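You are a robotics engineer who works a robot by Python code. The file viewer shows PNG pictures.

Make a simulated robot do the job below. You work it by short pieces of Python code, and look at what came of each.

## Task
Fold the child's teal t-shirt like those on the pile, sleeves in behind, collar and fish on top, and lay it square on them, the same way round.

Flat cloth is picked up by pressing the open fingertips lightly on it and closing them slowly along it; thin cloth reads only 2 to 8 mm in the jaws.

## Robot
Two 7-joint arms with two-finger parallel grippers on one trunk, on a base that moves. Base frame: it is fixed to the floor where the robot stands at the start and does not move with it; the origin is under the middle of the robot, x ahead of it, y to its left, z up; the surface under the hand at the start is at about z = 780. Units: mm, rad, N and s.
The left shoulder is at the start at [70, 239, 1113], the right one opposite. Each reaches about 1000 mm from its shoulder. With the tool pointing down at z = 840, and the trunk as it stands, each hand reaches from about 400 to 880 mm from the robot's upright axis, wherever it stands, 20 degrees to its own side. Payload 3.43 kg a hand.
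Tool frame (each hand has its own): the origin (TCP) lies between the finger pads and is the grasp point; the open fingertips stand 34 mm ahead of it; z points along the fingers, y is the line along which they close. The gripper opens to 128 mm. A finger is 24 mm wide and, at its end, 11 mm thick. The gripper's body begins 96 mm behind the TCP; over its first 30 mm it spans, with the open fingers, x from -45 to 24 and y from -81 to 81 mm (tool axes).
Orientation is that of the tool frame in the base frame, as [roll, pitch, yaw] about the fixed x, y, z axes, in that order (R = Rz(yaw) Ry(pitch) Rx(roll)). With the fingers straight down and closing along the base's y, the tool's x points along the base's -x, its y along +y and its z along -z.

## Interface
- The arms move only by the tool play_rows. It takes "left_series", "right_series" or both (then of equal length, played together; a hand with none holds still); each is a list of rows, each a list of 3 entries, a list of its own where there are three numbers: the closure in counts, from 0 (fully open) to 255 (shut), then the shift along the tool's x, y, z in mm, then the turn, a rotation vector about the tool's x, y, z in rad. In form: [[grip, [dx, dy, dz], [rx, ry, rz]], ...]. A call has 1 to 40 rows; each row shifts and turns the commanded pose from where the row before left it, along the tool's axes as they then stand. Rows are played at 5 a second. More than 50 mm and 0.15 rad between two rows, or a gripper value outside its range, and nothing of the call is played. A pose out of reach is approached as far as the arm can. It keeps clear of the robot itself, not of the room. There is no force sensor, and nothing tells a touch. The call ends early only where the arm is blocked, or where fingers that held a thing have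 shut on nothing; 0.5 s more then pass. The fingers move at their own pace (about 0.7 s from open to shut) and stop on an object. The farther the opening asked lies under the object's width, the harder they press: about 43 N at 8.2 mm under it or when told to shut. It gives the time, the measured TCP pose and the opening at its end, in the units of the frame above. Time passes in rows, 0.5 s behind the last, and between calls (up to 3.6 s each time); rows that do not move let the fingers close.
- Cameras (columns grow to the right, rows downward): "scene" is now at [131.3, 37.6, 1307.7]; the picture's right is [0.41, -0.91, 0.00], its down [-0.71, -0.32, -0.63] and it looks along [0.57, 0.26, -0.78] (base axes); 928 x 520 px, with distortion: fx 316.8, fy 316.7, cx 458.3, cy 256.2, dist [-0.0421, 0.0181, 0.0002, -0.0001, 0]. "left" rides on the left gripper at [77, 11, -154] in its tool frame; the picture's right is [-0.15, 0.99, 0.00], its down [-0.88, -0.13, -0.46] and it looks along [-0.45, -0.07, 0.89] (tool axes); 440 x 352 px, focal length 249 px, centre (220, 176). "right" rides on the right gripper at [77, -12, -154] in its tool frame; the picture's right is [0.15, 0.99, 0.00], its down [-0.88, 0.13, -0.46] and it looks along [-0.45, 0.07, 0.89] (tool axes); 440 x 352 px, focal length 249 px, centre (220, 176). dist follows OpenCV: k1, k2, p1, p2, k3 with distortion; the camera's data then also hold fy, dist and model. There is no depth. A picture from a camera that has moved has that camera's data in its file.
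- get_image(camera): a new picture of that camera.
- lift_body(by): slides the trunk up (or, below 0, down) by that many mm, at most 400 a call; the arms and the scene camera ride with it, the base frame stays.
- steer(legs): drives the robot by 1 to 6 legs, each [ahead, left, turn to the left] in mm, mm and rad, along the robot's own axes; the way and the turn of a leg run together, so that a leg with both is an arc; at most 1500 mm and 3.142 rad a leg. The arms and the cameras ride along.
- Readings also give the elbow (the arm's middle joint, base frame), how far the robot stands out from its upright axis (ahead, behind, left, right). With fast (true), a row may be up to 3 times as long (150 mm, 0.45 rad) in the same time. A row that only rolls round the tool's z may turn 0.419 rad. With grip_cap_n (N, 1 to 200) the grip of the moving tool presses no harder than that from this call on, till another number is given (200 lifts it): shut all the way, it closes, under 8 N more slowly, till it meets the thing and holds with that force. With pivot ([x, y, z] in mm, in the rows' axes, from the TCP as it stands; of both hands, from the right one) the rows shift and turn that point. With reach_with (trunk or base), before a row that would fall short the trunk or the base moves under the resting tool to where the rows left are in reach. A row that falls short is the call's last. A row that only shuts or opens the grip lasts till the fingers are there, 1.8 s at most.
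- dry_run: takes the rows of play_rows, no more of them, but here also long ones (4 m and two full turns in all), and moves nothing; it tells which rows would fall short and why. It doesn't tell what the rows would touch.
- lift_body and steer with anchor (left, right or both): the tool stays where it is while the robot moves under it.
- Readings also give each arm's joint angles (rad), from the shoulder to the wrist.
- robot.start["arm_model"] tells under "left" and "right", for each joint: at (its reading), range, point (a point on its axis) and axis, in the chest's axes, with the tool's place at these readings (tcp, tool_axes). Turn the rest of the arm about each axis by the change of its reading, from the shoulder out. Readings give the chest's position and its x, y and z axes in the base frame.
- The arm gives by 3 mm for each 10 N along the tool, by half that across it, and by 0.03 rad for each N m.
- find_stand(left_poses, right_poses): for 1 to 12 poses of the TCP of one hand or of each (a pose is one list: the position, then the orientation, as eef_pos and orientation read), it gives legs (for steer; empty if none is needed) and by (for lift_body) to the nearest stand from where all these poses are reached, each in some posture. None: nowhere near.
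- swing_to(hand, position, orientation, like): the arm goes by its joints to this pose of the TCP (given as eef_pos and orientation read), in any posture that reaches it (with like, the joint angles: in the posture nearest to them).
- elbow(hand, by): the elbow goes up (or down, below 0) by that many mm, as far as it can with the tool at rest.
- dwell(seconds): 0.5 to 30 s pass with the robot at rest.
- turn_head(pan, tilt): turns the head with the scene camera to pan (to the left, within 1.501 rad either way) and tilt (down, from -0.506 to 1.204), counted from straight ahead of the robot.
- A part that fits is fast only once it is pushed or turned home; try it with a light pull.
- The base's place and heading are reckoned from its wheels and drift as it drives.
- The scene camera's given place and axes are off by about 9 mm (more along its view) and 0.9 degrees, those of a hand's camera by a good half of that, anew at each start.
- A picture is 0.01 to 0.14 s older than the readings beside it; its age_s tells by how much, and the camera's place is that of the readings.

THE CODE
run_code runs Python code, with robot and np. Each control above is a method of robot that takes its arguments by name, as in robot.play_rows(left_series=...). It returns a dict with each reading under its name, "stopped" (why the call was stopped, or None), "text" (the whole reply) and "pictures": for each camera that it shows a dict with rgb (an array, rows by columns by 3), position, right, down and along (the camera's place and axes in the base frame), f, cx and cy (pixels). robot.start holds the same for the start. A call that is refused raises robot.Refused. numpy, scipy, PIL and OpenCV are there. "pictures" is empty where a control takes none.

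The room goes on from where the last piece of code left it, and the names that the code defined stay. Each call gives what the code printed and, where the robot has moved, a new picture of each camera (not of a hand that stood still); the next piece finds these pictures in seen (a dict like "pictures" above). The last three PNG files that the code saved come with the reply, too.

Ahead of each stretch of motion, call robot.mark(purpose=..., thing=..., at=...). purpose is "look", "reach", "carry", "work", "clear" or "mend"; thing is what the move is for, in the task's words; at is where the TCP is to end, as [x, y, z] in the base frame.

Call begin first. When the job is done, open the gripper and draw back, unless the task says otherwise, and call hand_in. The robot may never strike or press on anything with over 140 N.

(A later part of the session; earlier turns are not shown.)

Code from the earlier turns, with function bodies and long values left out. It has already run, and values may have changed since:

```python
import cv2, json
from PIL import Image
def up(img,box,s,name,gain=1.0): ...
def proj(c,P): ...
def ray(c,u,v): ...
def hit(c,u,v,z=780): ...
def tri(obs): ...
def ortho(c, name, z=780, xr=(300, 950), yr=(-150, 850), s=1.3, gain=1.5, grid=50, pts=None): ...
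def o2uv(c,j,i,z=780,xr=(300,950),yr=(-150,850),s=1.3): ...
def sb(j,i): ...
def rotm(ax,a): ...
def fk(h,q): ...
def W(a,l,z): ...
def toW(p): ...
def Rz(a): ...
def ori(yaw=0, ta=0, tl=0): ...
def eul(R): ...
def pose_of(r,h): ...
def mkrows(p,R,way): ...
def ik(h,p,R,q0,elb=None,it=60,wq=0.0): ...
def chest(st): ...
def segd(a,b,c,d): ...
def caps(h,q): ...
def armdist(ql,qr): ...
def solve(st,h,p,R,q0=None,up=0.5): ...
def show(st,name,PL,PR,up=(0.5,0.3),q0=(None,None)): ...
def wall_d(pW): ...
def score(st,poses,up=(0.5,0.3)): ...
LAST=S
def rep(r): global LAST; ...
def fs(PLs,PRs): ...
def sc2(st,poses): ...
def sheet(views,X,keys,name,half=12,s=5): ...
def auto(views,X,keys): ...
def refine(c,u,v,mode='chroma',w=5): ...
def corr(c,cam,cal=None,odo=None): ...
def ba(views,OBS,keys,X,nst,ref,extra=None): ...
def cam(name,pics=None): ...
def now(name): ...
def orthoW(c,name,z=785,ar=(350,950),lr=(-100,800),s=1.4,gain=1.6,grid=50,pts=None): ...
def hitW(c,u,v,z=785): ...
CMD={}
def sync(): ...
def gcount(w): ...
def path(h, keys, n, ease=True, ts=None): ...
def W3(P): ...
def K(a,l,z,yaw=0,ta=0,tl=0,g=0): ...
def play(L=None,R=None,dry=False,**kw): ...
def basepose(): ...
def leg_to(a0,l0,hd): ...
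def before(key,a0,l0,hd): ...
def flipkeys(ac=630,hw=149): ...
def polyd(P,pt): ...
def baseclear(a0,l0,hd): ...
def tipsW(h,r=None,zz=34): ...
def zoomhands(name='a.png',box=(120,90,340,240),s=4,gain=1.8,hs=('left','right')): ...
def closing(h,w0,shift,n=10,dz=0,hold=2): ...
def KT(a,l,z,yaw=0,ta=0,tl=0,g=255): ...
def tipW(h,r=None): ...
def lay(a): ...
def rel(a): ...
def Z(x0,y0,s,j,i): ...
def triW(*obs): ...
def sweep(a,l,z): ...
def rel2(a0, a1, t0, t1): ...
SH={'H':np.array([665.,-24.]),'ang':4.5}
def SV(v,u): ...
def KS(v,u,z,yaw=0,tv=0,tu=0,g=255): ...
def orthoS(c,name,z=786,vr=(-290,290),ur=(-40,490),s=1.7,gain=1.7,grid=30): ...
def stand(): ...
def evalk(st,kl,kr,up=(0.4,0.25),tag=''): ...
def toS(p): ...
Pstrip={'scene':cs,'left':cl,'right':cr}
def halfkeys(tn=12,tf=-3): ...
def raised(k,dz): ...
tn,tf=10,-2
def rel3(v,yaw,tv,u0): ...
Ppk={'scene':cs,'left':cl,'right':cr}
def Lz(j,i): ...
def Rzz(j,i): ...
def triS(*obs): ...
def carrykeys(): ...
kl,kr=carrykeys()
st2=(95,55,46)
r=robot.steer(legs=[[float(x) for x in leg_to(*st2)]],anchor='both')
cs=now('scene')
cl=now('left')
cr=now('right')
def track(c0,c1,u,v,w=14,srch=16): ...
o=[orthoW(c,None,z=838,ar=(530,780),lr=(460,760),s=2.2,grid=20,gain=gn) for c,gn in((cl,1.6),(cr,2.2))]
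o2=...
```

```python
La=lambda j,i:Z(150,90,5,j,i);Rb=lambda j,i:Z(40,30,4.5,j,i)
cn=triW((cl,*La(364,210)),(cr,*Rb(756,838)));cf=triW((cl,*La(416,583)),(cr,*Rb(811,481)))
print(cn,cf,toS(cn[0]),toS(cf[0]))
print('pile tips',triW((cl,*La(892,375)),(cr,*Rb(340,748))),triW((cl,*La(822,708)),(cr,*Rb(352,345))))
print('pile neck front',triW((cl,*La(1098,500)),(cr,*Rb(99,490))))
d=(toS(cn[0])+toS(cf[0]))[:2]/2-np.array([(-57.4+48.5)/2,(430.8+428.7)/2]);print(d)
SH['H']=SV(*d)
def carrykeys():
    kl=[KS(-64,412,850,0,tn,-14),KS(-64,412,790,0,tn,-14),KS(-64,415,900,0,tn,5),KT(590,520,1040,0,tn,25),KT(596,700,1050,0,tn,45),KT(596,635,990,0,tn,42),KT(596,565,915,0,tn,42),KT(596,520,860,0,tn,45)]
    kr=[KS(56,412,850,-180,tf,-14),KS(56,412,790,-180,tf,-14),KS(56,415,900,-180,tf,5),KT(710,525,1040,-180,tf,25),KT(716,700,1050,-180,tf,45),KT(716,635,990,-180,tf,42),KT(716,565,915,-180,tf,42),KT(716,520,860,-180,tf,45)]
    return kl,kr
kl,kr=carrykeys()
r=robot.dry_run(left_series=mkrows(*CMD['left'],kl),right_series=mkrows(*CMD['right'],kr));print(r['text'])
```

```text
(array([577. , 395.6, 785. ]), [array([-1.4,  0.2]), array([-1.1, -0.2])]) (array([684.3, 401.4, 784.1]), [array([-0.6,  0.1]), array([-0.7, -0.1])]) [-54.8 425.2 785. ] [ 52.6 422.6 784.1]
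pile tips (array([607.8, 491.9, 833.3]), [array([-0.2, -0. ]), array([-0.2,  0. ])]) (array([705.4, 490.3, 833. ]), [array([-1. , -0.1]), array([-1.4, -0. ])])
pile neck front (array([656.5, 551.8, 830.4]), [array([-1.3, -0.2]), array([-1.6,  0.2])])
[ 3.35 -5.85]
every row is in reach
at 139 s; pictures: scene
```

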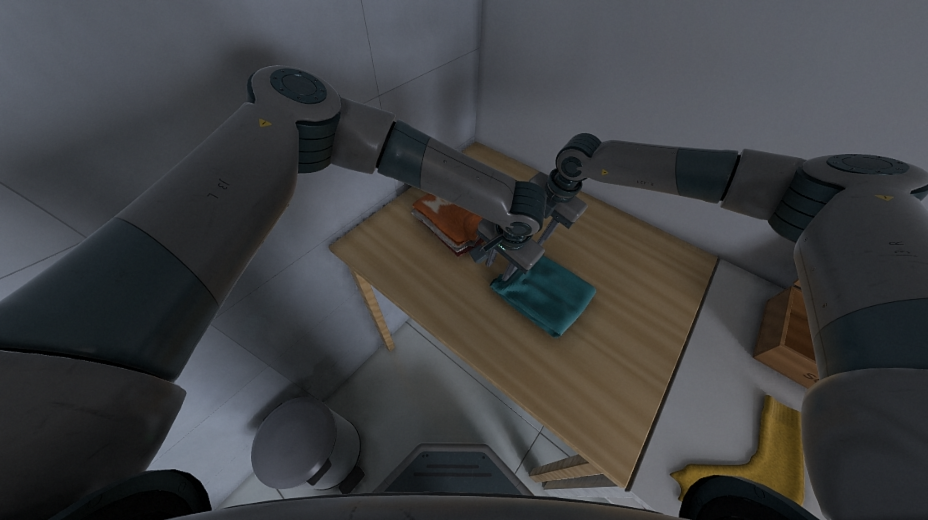

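```python
tn,tf=6,-3
def KI(v,ui,zi,w,yaw,tv,tl,g=None):
    # pose by the inner (-u) pad's tip edge
    t=np.radians(tl);return KS(v,ui+w/2*np.cos(t),zi+w/2*np.sin(t),yaw,tv,tl,gcount(w) if g is None else g)
L=path('left',[KI(-65,388,828,52,0,tn,-7),KI(-65,388,787.5,52,0,tn,-9)],10);R_=path('right',[KI(55,387,828,52,-180,tf,-7),KI(55,387,787,52,-180,tf,-9)],10)
r=play(L,R_,dry=True)
if 'every row' in r['text']:
    r=play(L,R_)
    for h in('left','right'): print(h,[toS(toW(t)) for t in tipsW(h)])
    zoomhands('a.png',box=(130,70,310,220),s=4.5,gain=2)
    print(armdist(LAST['left_joint angles'],LAST['right_joint angles']))
```

```text
left_series max step 12.6 0.061
right_series max step 12.5 0.06
every row is in reach
stopped None t 141.3
left W [567.7 382.8 819.6] w 51.8 q [ 1.41  0.08 -1.93  1.46  1.49 -1.    0.71] elb [ 269.  574. 1185.] wall 245
right W [693.  391.7 819.8] w 51.2 q [ 1.38  0.42 -1.83  1.25 -1.58  1.35  1.57] elb [ 693.  111. 1179.] wall 755
base [85.1, 58.6, 0.896] chest [90.0, 66.7, 1263.5] [780.0, 300.0, 320.0, 470.0]
left meas-cmd [0.1 0.1 2.8] rot [ 0.007 -0.001 -0.002]
right meas-cmd [0.4 0.1 3.3] rot [ 0.006  0.001 -0.003]
left [array([-52.9, 388.5, 791.3]), array([-76.8, 388.2, 788.8]), array([-52.8, 439.7, 783.6]), array([-76.7, 439.4, 781. ])]
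right [array([ 43.4, 438.4, 783. ]), array([ 67.4, 438.1, 781.8]), array([ 43.3, 387.8, 790.7]), array([ 67.2, 387.5, 789.5])]
51.37421945839094
at 142 s; pictures: scene, right, left, a.png
```

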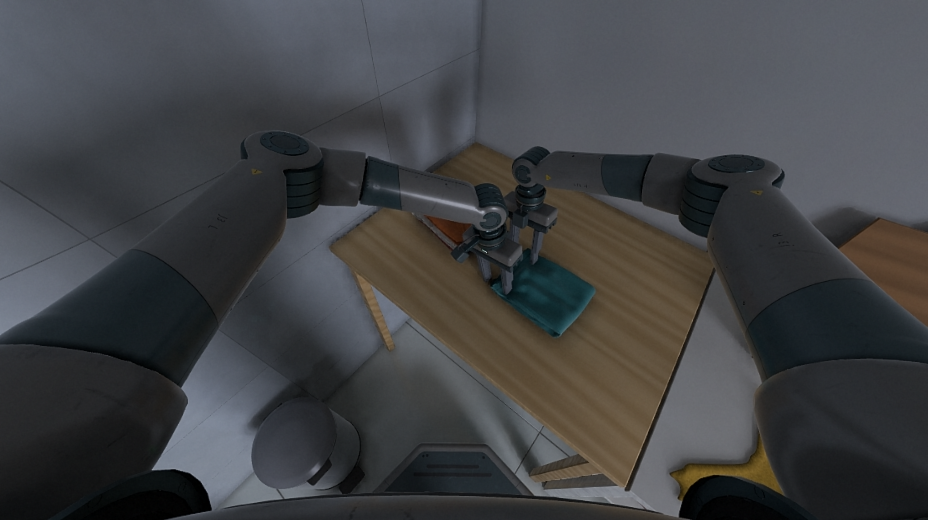

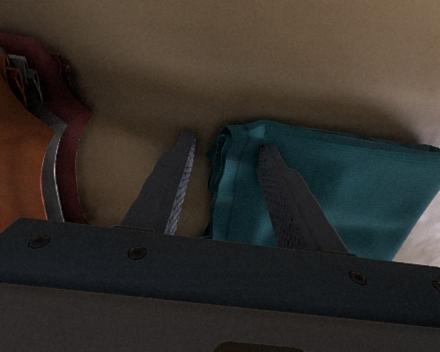

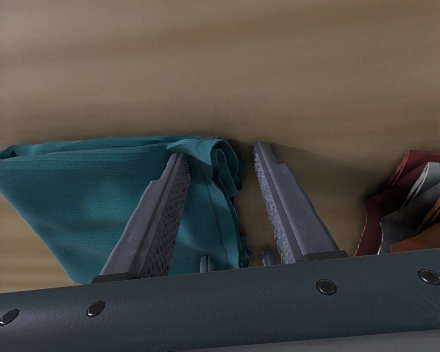

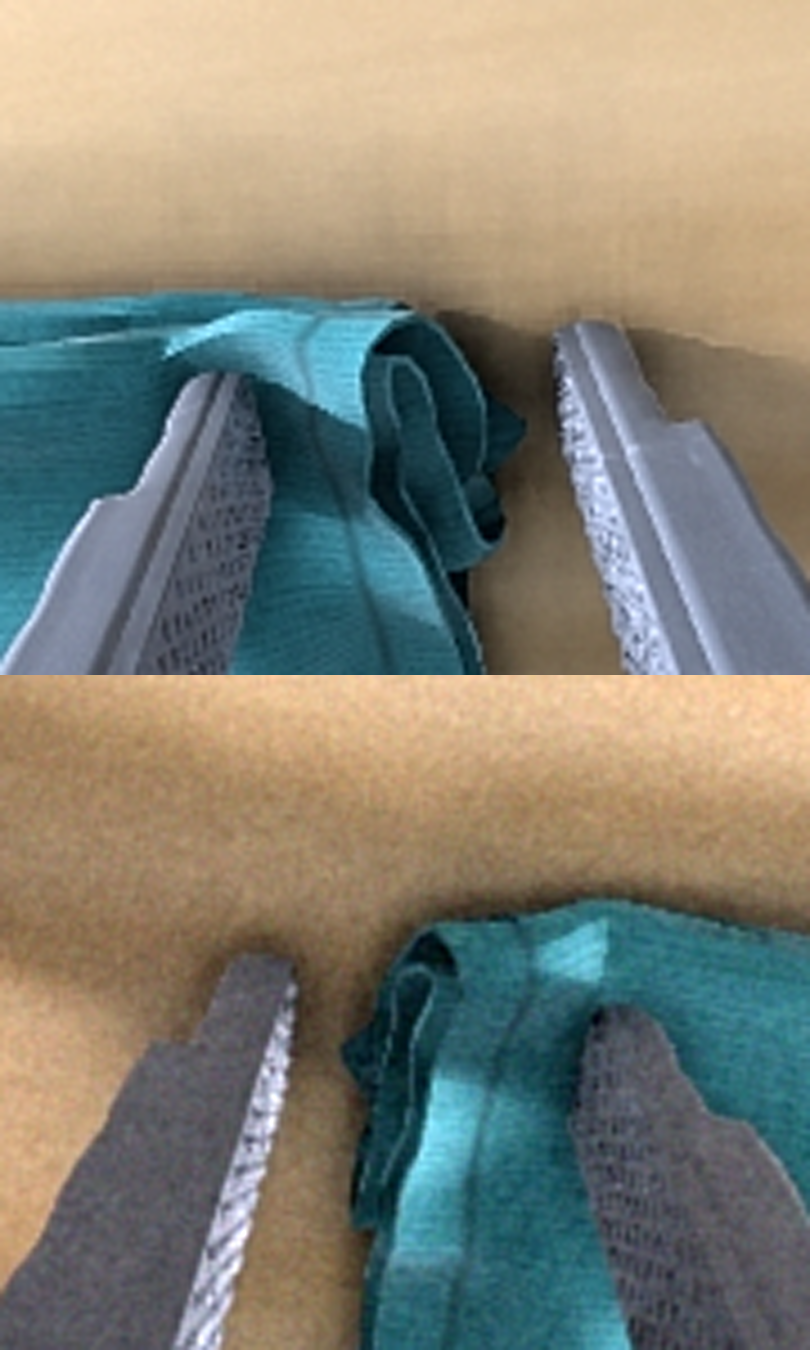

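```python
seq=[(47,-9.3,0),(41,-10.5,0),(35,-12,.5),(29,-13,1),(23,-13,1.5),(17,-13,2)]
def grab(v,ui,zi,yaw,tv):
    o=[KI(v,ui+du,zi,w,yaw,tv,tl) for w,tl,du in seq];e=KI(v,ui+2,zi+1,10,yaw,tv,-13,255);return o+[e]*4
r=play(grab(-65,388,786.8,0,tn),grab(55,387,786.3,-180,tf))
for h in('left','right'): print(h,[toS(toW(t)) for t in tipsW(h)])
zoomhands('a.png',box=(130,70,310,220),s=4.5,gain=2)
up(now('scene')['rgb'],(470,220,610,350),7,'b.png',2.4)
```

```text
stopped None t 147.2
left W [569.3 368.1 821.3] w 5.0 q [ 1.39  0.09 -1.9   1.46  1.53 -0.98  0.68] elb [ 264.  575. 1175.] wall 243
right W [693.8 376.2 820.6] w 6.9 q [ 1.39  0.41 -1.85  1.25 -1.58  1.41  1.58] elb [ 694.  113. 1182.] wall 753
base [85.2, 58.6, 0.898] chest [90.5, 67.6, 1263.1] [770.0, 300.0, 320.0, 470.0]
left meas-cmd [0.5 1.9 1.7] rot [ 0.    -0.003  0.004]
right meas-cmd [-0.1  1.   1.3] rot [ 0.004 -0.001 -0.001]
left [array([-52.3, 394.6, 790.2]), array([-76.2, 393.9, 787.7]), array([-52.4, 399.5, 789.1]), array([-76.2, 398.8, 786.5])]
right [array([ 43. , 398.5, 787.3]), array([ 67. , 398.2, 786.1]), array([ 43. , 391.8, 788.8]), array([ 67. , 391.5, 787.7])]
at 147 s; pictures: scene, right, left, a.png, b.png
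```

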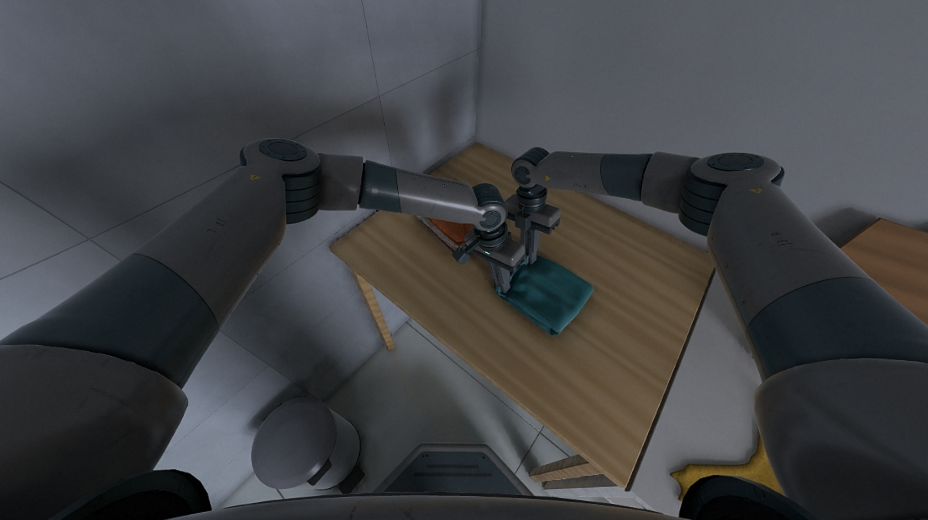

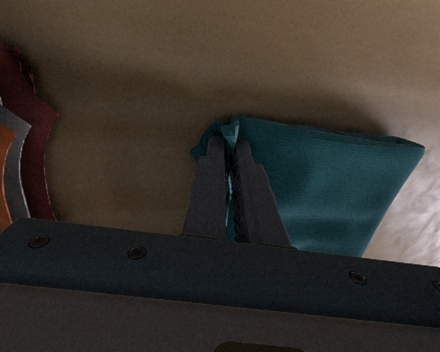

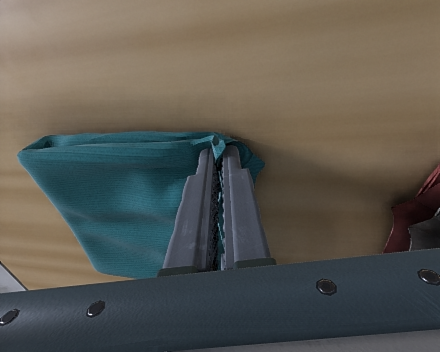

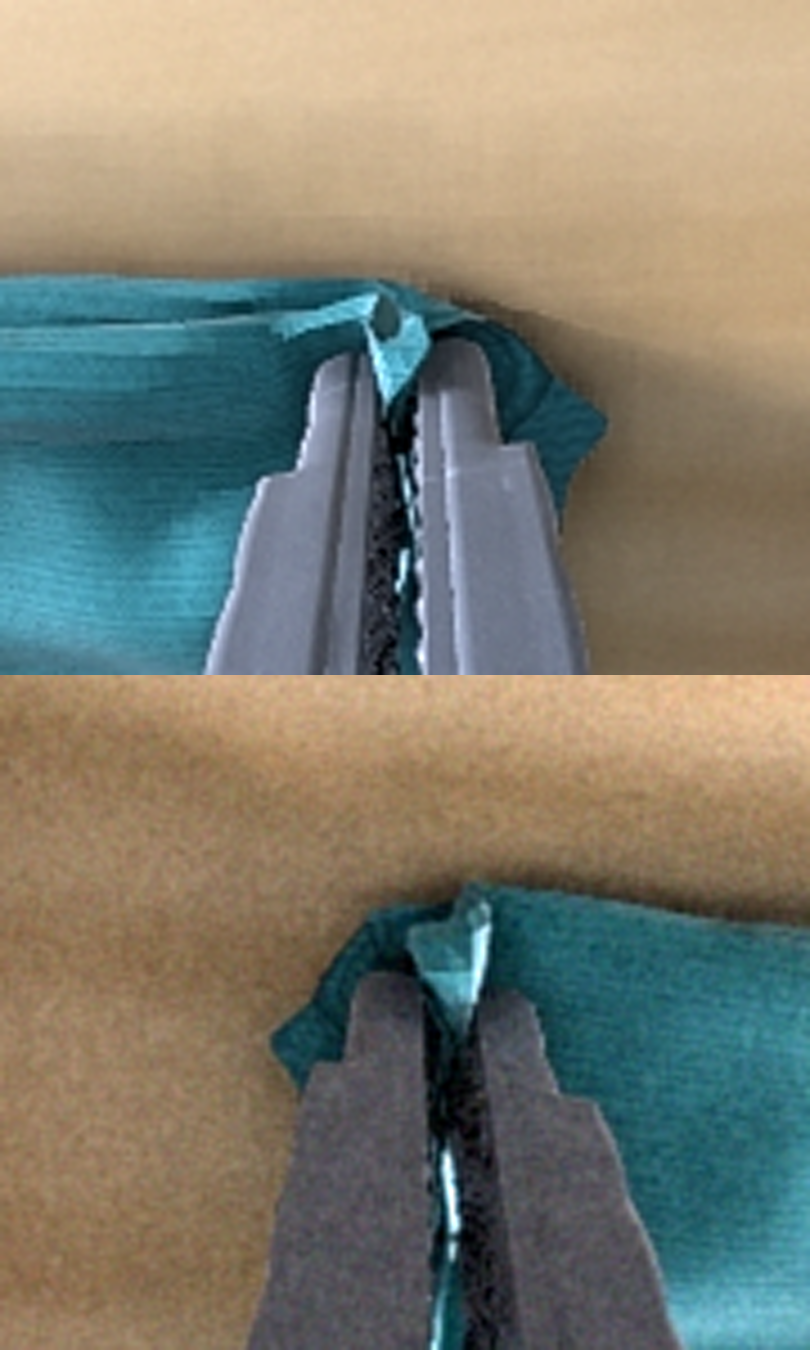

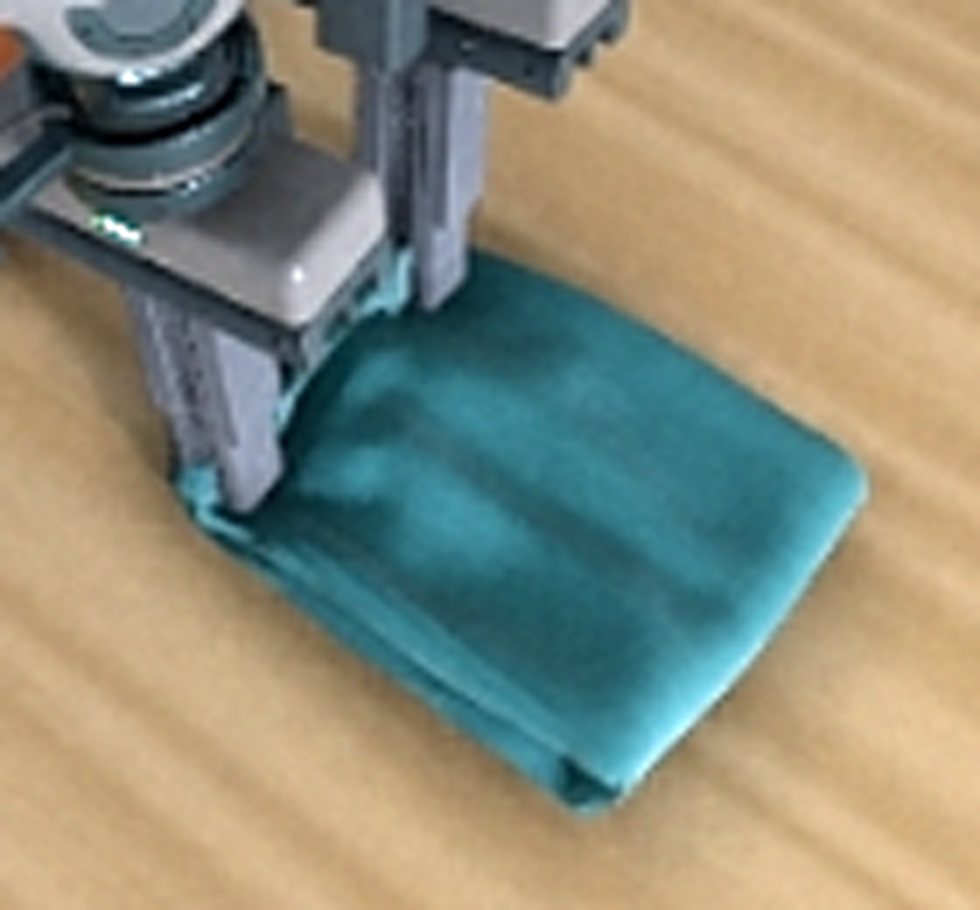

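```python
cs=now('scene');cl=now('left');cr=now('right')
o=[orthoS(cl,None,z=783,vr=(-110,-20),ur=(350,450),s=6.5,gain=2,grid=10),orthoS(cr,None,z=783,vr=(10,100),ur=(350,450),s=6.5,gain=3,grid=10)]
Image.fromarray(np.hstack(o)).save('a.png')
o=[orthoS(Pstrip['left'],None,z=785,vr=(-110,100),ur=(340,460),s=4,gain=2,grid=10)]
Image.fromarray(np.hstack(o)).save('b.png')
```

```text
at 147 s; pictures: a.png, b.png
```

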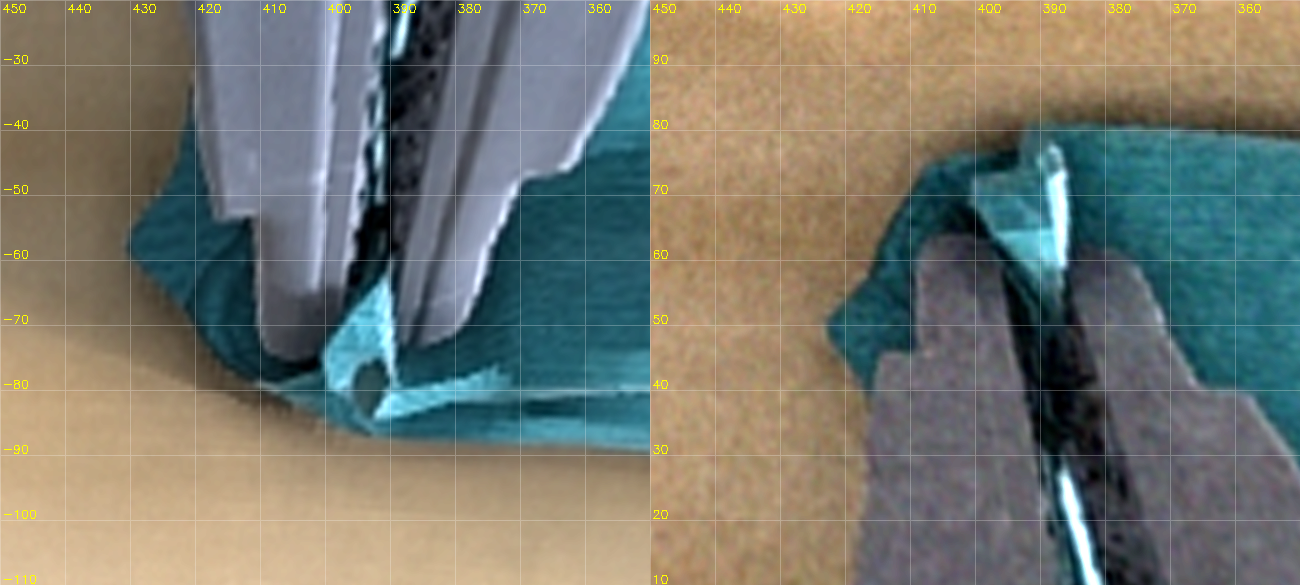

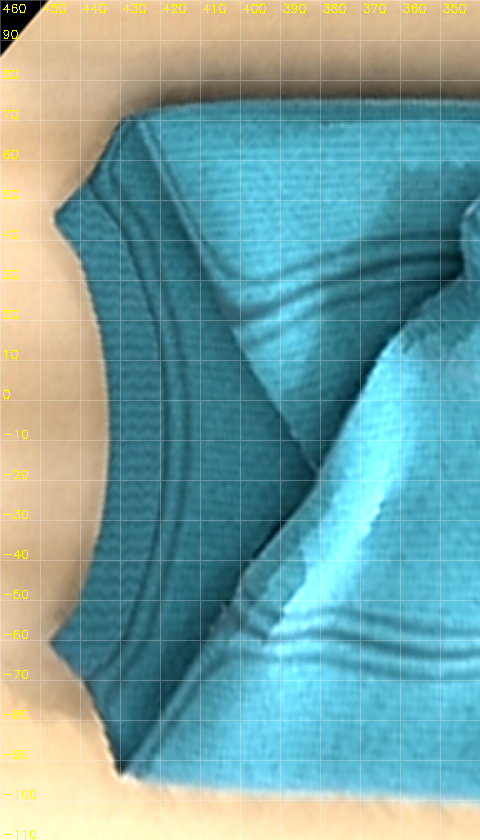

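```python
orthoS(cs,'a.png',z=795,vr=(-120,120),ur=(180,470),s=3.5,grid=20,gain=2)
o=[orthoS(cl,None,z=793,vr=(-120,120),ur=(180,470),s=2.3,gain=2,grid=20),orthoS(cr,None,z=793,vr=(-120,120),ur=(180,470),s=2.3,gain=3,grid=20)]
Image.fromarray(np.hstack(o)).save('b.png')
up(cs['rgb'],(420,130,600,300),6,'c.png',2.2)
for tn_,tf_,vn,vf in[(0,0,-72,64),(2,-1,-72,64),(0,0,-68,60)]:
    evalk(stand(),KI(vn,383,788,48,0,tn_,-10),KI(vf,383,788,48,-180,tf_,-10),up=(0.1,0.1))
    r=robot.dry_run(left_series=mkrows(*CMD['left'],[KI(vn,383,808,48,0,tn_,-10),KI(vn,383,788,48,0,tn_,-10)]),right_series=mkrows(*CMD['right'],[KI(vf,383,808,48,-180,tf_,-10),KI(vf,383,788,48,-180,tf_,-10)]));print(r['text'])
for sp in(110,90,70):
    r=robot.dry_run(left_series=mkrows(*CMD['left'],[KI(-sp/2,383,808,48,0,0,-10)]),right_series=mkrows(*CMD['right'],[KI(sp/2,383,808,48,-180,0,-10)]));print(sp,r['text'])
```

```text
L 0 [ 1.32  0.06 -1.8   1.33  1.53 -1.18  0.58] elb [ 271.  557. 1152.] wall 263 | R 0 [ 1.37  0.4  -1.84  1.22 -1.63  1.37  1.57] elb [ 688.  114. 1176.] | gap 32
every row is in reach
        L 0 [ 1.32  0.08 -1.8   1.37  1.5  -1.15  0.61] elb [ 265.  563. 1151.] wall 256 | R 0 [ 1.37  0.39 -1.84  1.21 -1.61  1.37  1.55] elb [ 688.  114. 1176.] | gap 46
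every row is in reach
        L 0 [ 1.32  0.05 -1.8   1.31  1.54 -1.18  0.56] elb [ 273.  554. 1152.] wall 266 | R 0 [ 1.37  0.4  -1.84  1.24 -1.63  1.37  1.58] elb [ 688.  114. 1176.] | gap 24
every row is in reach
110 every row is in reach
90 every row is in reach
70 left hand would fall short: row 1 (row 1: the arm would meet the other arm; short by 10.0 mm and 0.035 rad; another posture of the arm reaches the last pose; with reach_with the robot looks for a place from which the rows are in reach)
at 147 s; pictures: scene, a.png, b.png, c.png
```

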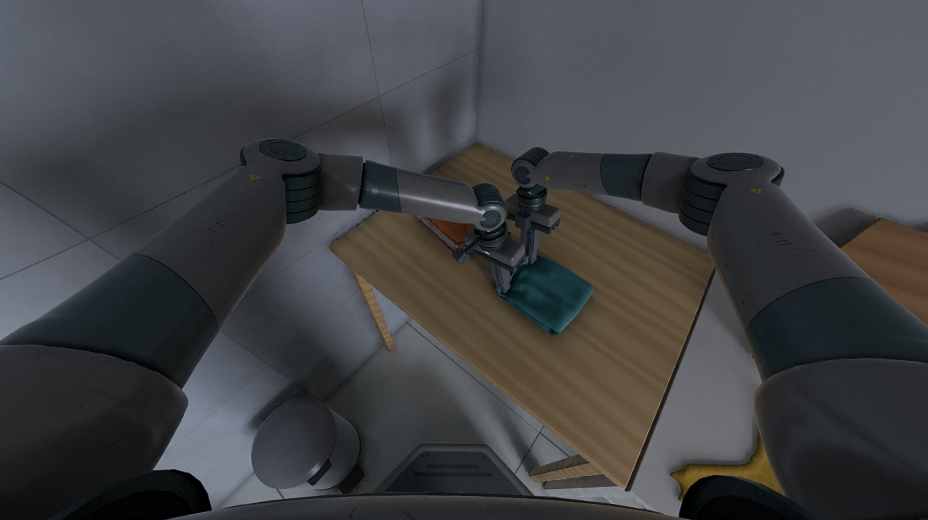

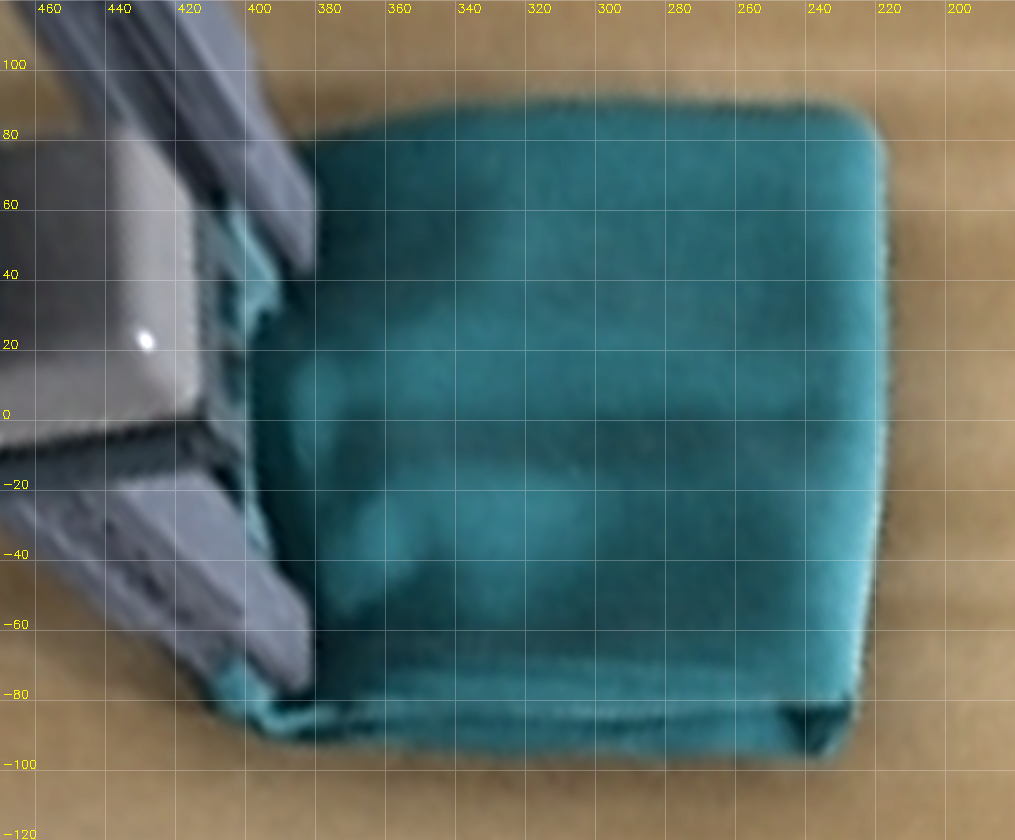

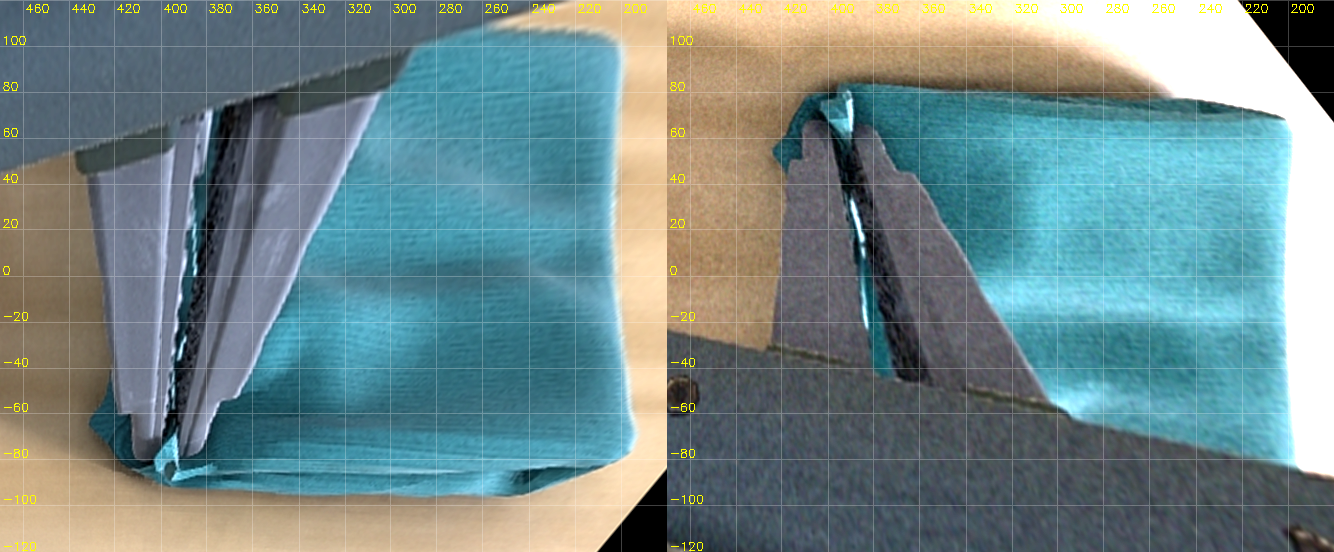

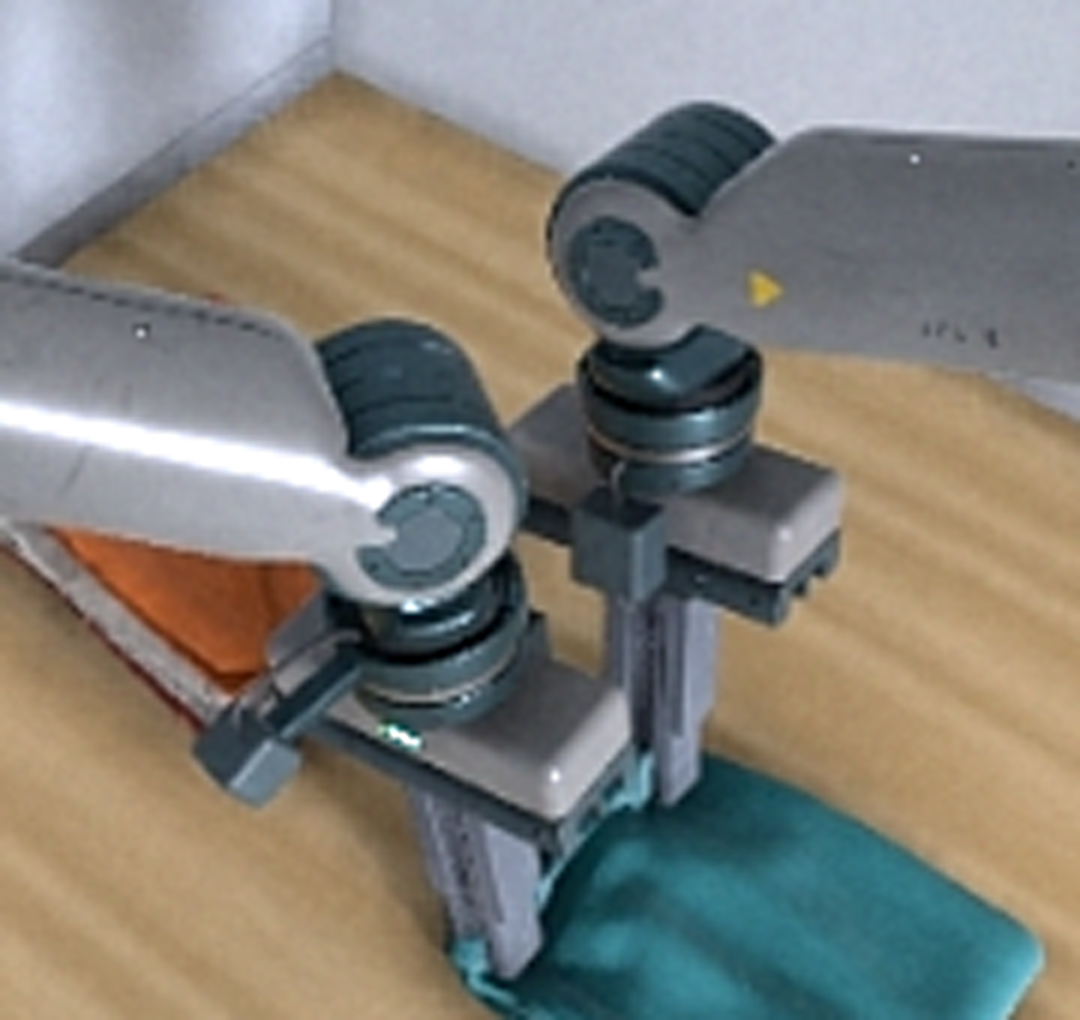

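```python
robot.mark(purpose='mend',thing='grip on all layers of the folded teal t-shirt',at=KS(-67,400,785,0,0,-8)[0].tolist())
L=[KI(-65,389,794,10,0,5,-12,255),KI(-65,385,801,10,0,3,-10,255),KI(-65,380,803,10,0,2,-8,255),KI(-65,377,802,10,0,0,-6,255)]
R_=[KI(55,387,794,10,-180,-2,-12,255),KI(55,382,801,10,-180,-1,-10,255),KI(55,376,803,10,-180,0,-8,255),KI(55,373,802,10,-180,0,-6,255)]
r=play(L,R_)
zoomhands('a.png',box=(130,70,310,220),s=4.5,gain=2)
cs=now('scene');cl=now('left');cr=now('right')
o=[orthoS(cl,None,z=783,vr=(-110,-20),ur=(350,450),s=6.5,gain=2,grid=10),orthoS(cr,None,z=783,vr=(10,100),ur=(350,450),s=6.5,gain=3,grid=10)]
Image.fromarray(np.hstack(o)).save('b.png')
orthoS(cs,'c.png',z=795,vr=(-120,120),ur=(180,470),s=3.5,grid=20,gain=2)
```

```text
stopped None t 149.5
left W [573.3 350.8 834.6] w 5.0 q [ 1.44 -0.02 -1.93  1.4   1.58 -1.12  0.72] elb [ 301.  542. 1198.] wall 281
right W [693.3 356.3 835.5] w 6.9 q [ 1.42  0.54 -1.84  1.48 -1.67  1.31  1.68] elb [ 715.   64. 1196.] wall 804
base [85.1, 58.6, 0.896] chest [91.5, 67.4, 1263.2] [740.0, 300.0, 300.0, 520.0]
left meas-cmd [-0.5  1.1 -0.7] rot [ 0.001 -0.002  0.002]
right meas-cmd [-0.4  1.2  0.2] rot [-0.     0.002  0.   ]
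at 150 s; pictures: scene, right, left, a.png, b.png, c.png
```

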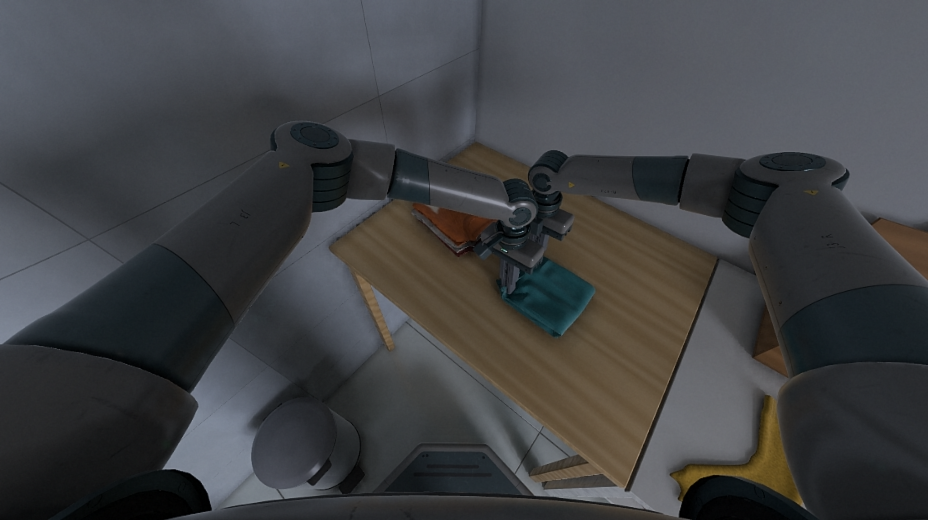

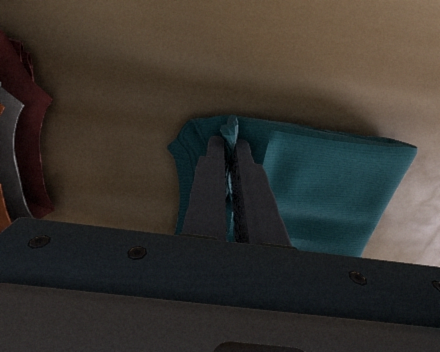

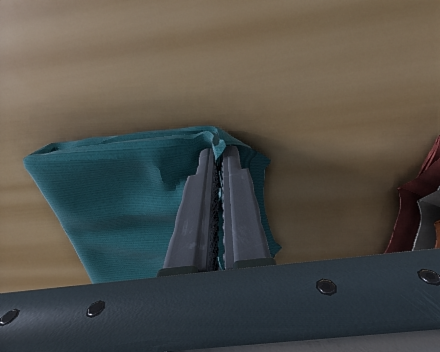

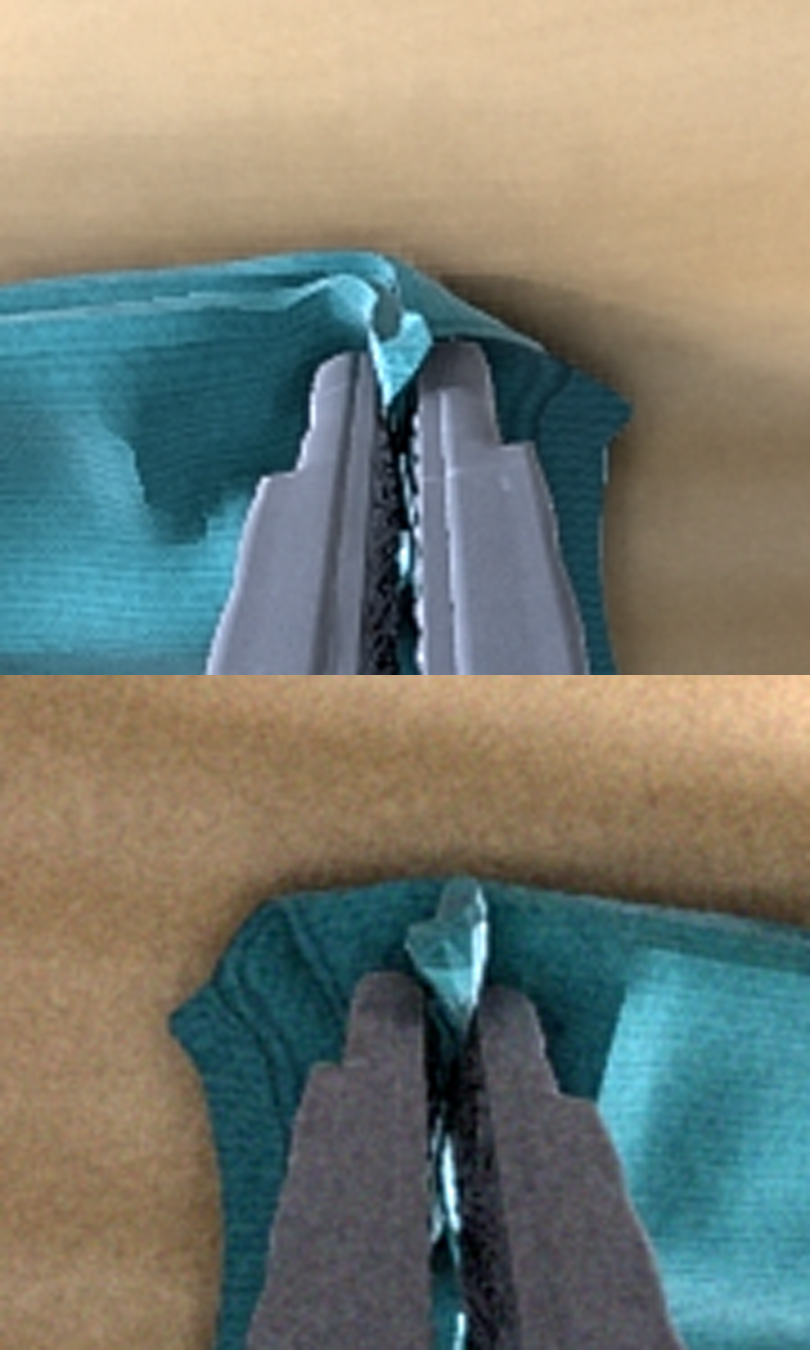

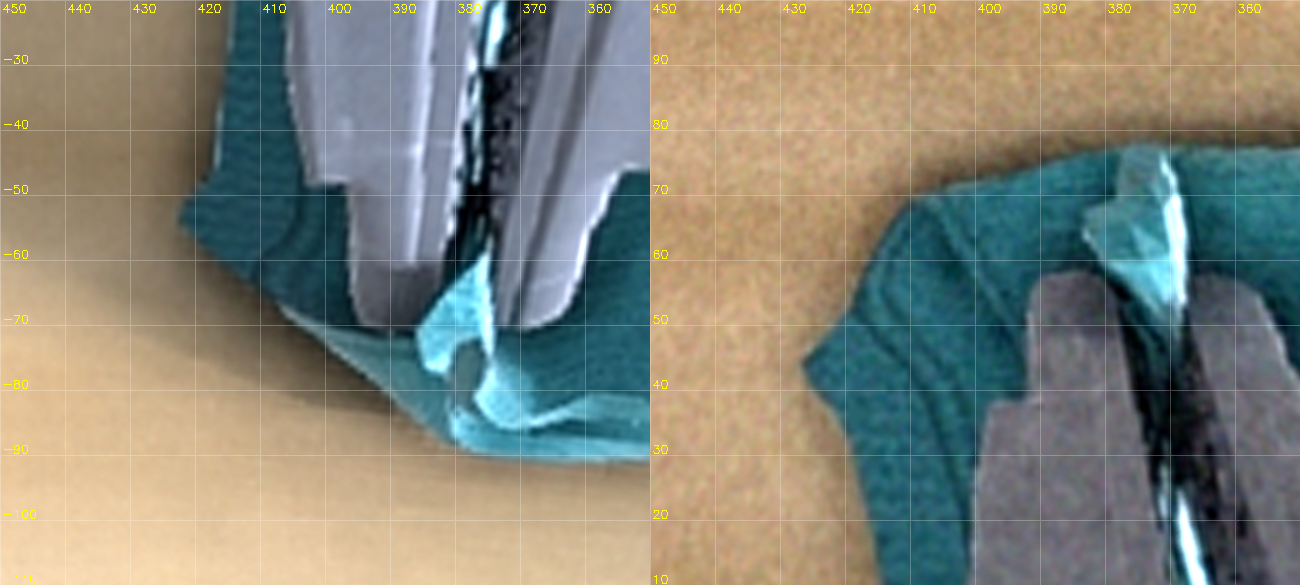

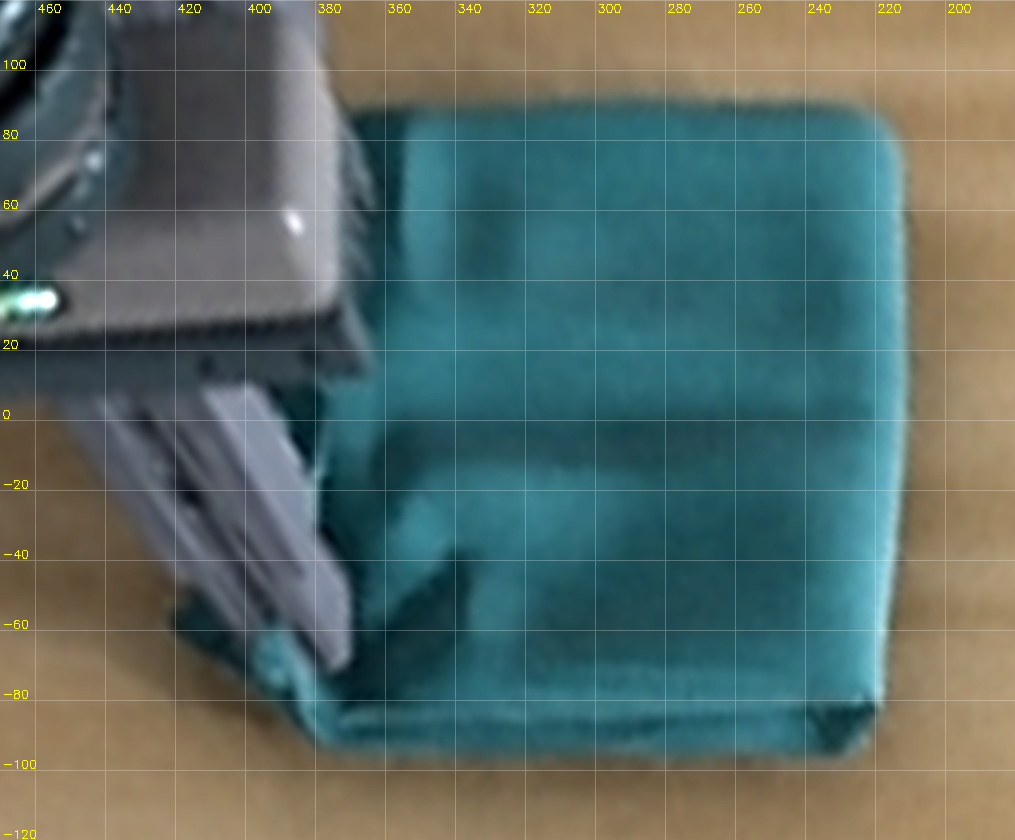

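```python
def reopen(v0,v1,u0,u1,yaw):
    return [KI(v0,u0,802,20,yaw,0,-6),KI(v0,u0+1,803,34,yaw,0,-6),KI((v0+v1)/2,(u0+u1)/2,803,48,yaw,0,-7),KI(v1,u1,801,56,yaw,0,-7.5),KI(v1,u1,796,56,yaw,0,-8),KI(v1,u1,790,56,yaw,0,-8),KI(v1,u1,785.3,56,yaw,0,-8),KI(v1,u1,785.3,56,yaw,0,-8)]
r=play(reopen(-65,-66,377,381,0),reopen(55,56,373,379,-180))
def showgrip():
    for h in('left','right'): print(h,[toS(toW(t)) for t in tipsW(h)])
    zoomhands('a.png',box=(140,85,310,215),s=5.5,gain=2.1)
showgrip()
cl=now('left');cr=now('right')
o=[orthoS(cl,None,z=783,vr=(-110,-20),ur=(350,450),s=6.5,gain=2,grid=10),orthoS(cr,None,z=783,vr=(10,100),ur=(350,450),s=6.5,gain=3,grid=10)]
Image.fromarray(np.hstack(o)).save('b.png')
```

```text
stopped None t 151.4
left W [569.9 378.3 818.5] w 55.8 q [ 1.4   0.02 -1.92  1.35  1.59 -1.11  0.62] elb [ 287.  555. 1182.] wall 266
right W [691.7 385.5 819.1] w 56.1 q [ 1.39  0.44 -1.84  1.33 -1.65  1.33  1.64] elb [ 698.  102. 1182.] wall 764
base [85.2, 58.6, 0.896] chest [90.1, 66.4, 1263.6] [760.0, 300.0, 310.0, 480.0]
left meas-cmd [-0.7  0.9  3.4] rot [ 0.002 -0.002 -0.   ]
right meas-cmd [-0.6  0.5  4. ] rot [ 0.004 -0.003 -0.002]
left [array([-54.5, 382.1, 788.7]), array([-78.5, 382.1, 788.6]), array([-54.5, 437.4, 781. ]), array([-78.5, 437.4, 781. ])]
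right [array([ 43.6, 435.2, 781.5]), array([ 67.6, 435.1, 781.6]), array([ 43.5, 379.6, 789.2]), array([ 67.5, 379.5, 789.3])]
at 151 s; pictures: scene, right, left, a.png, b.png
```

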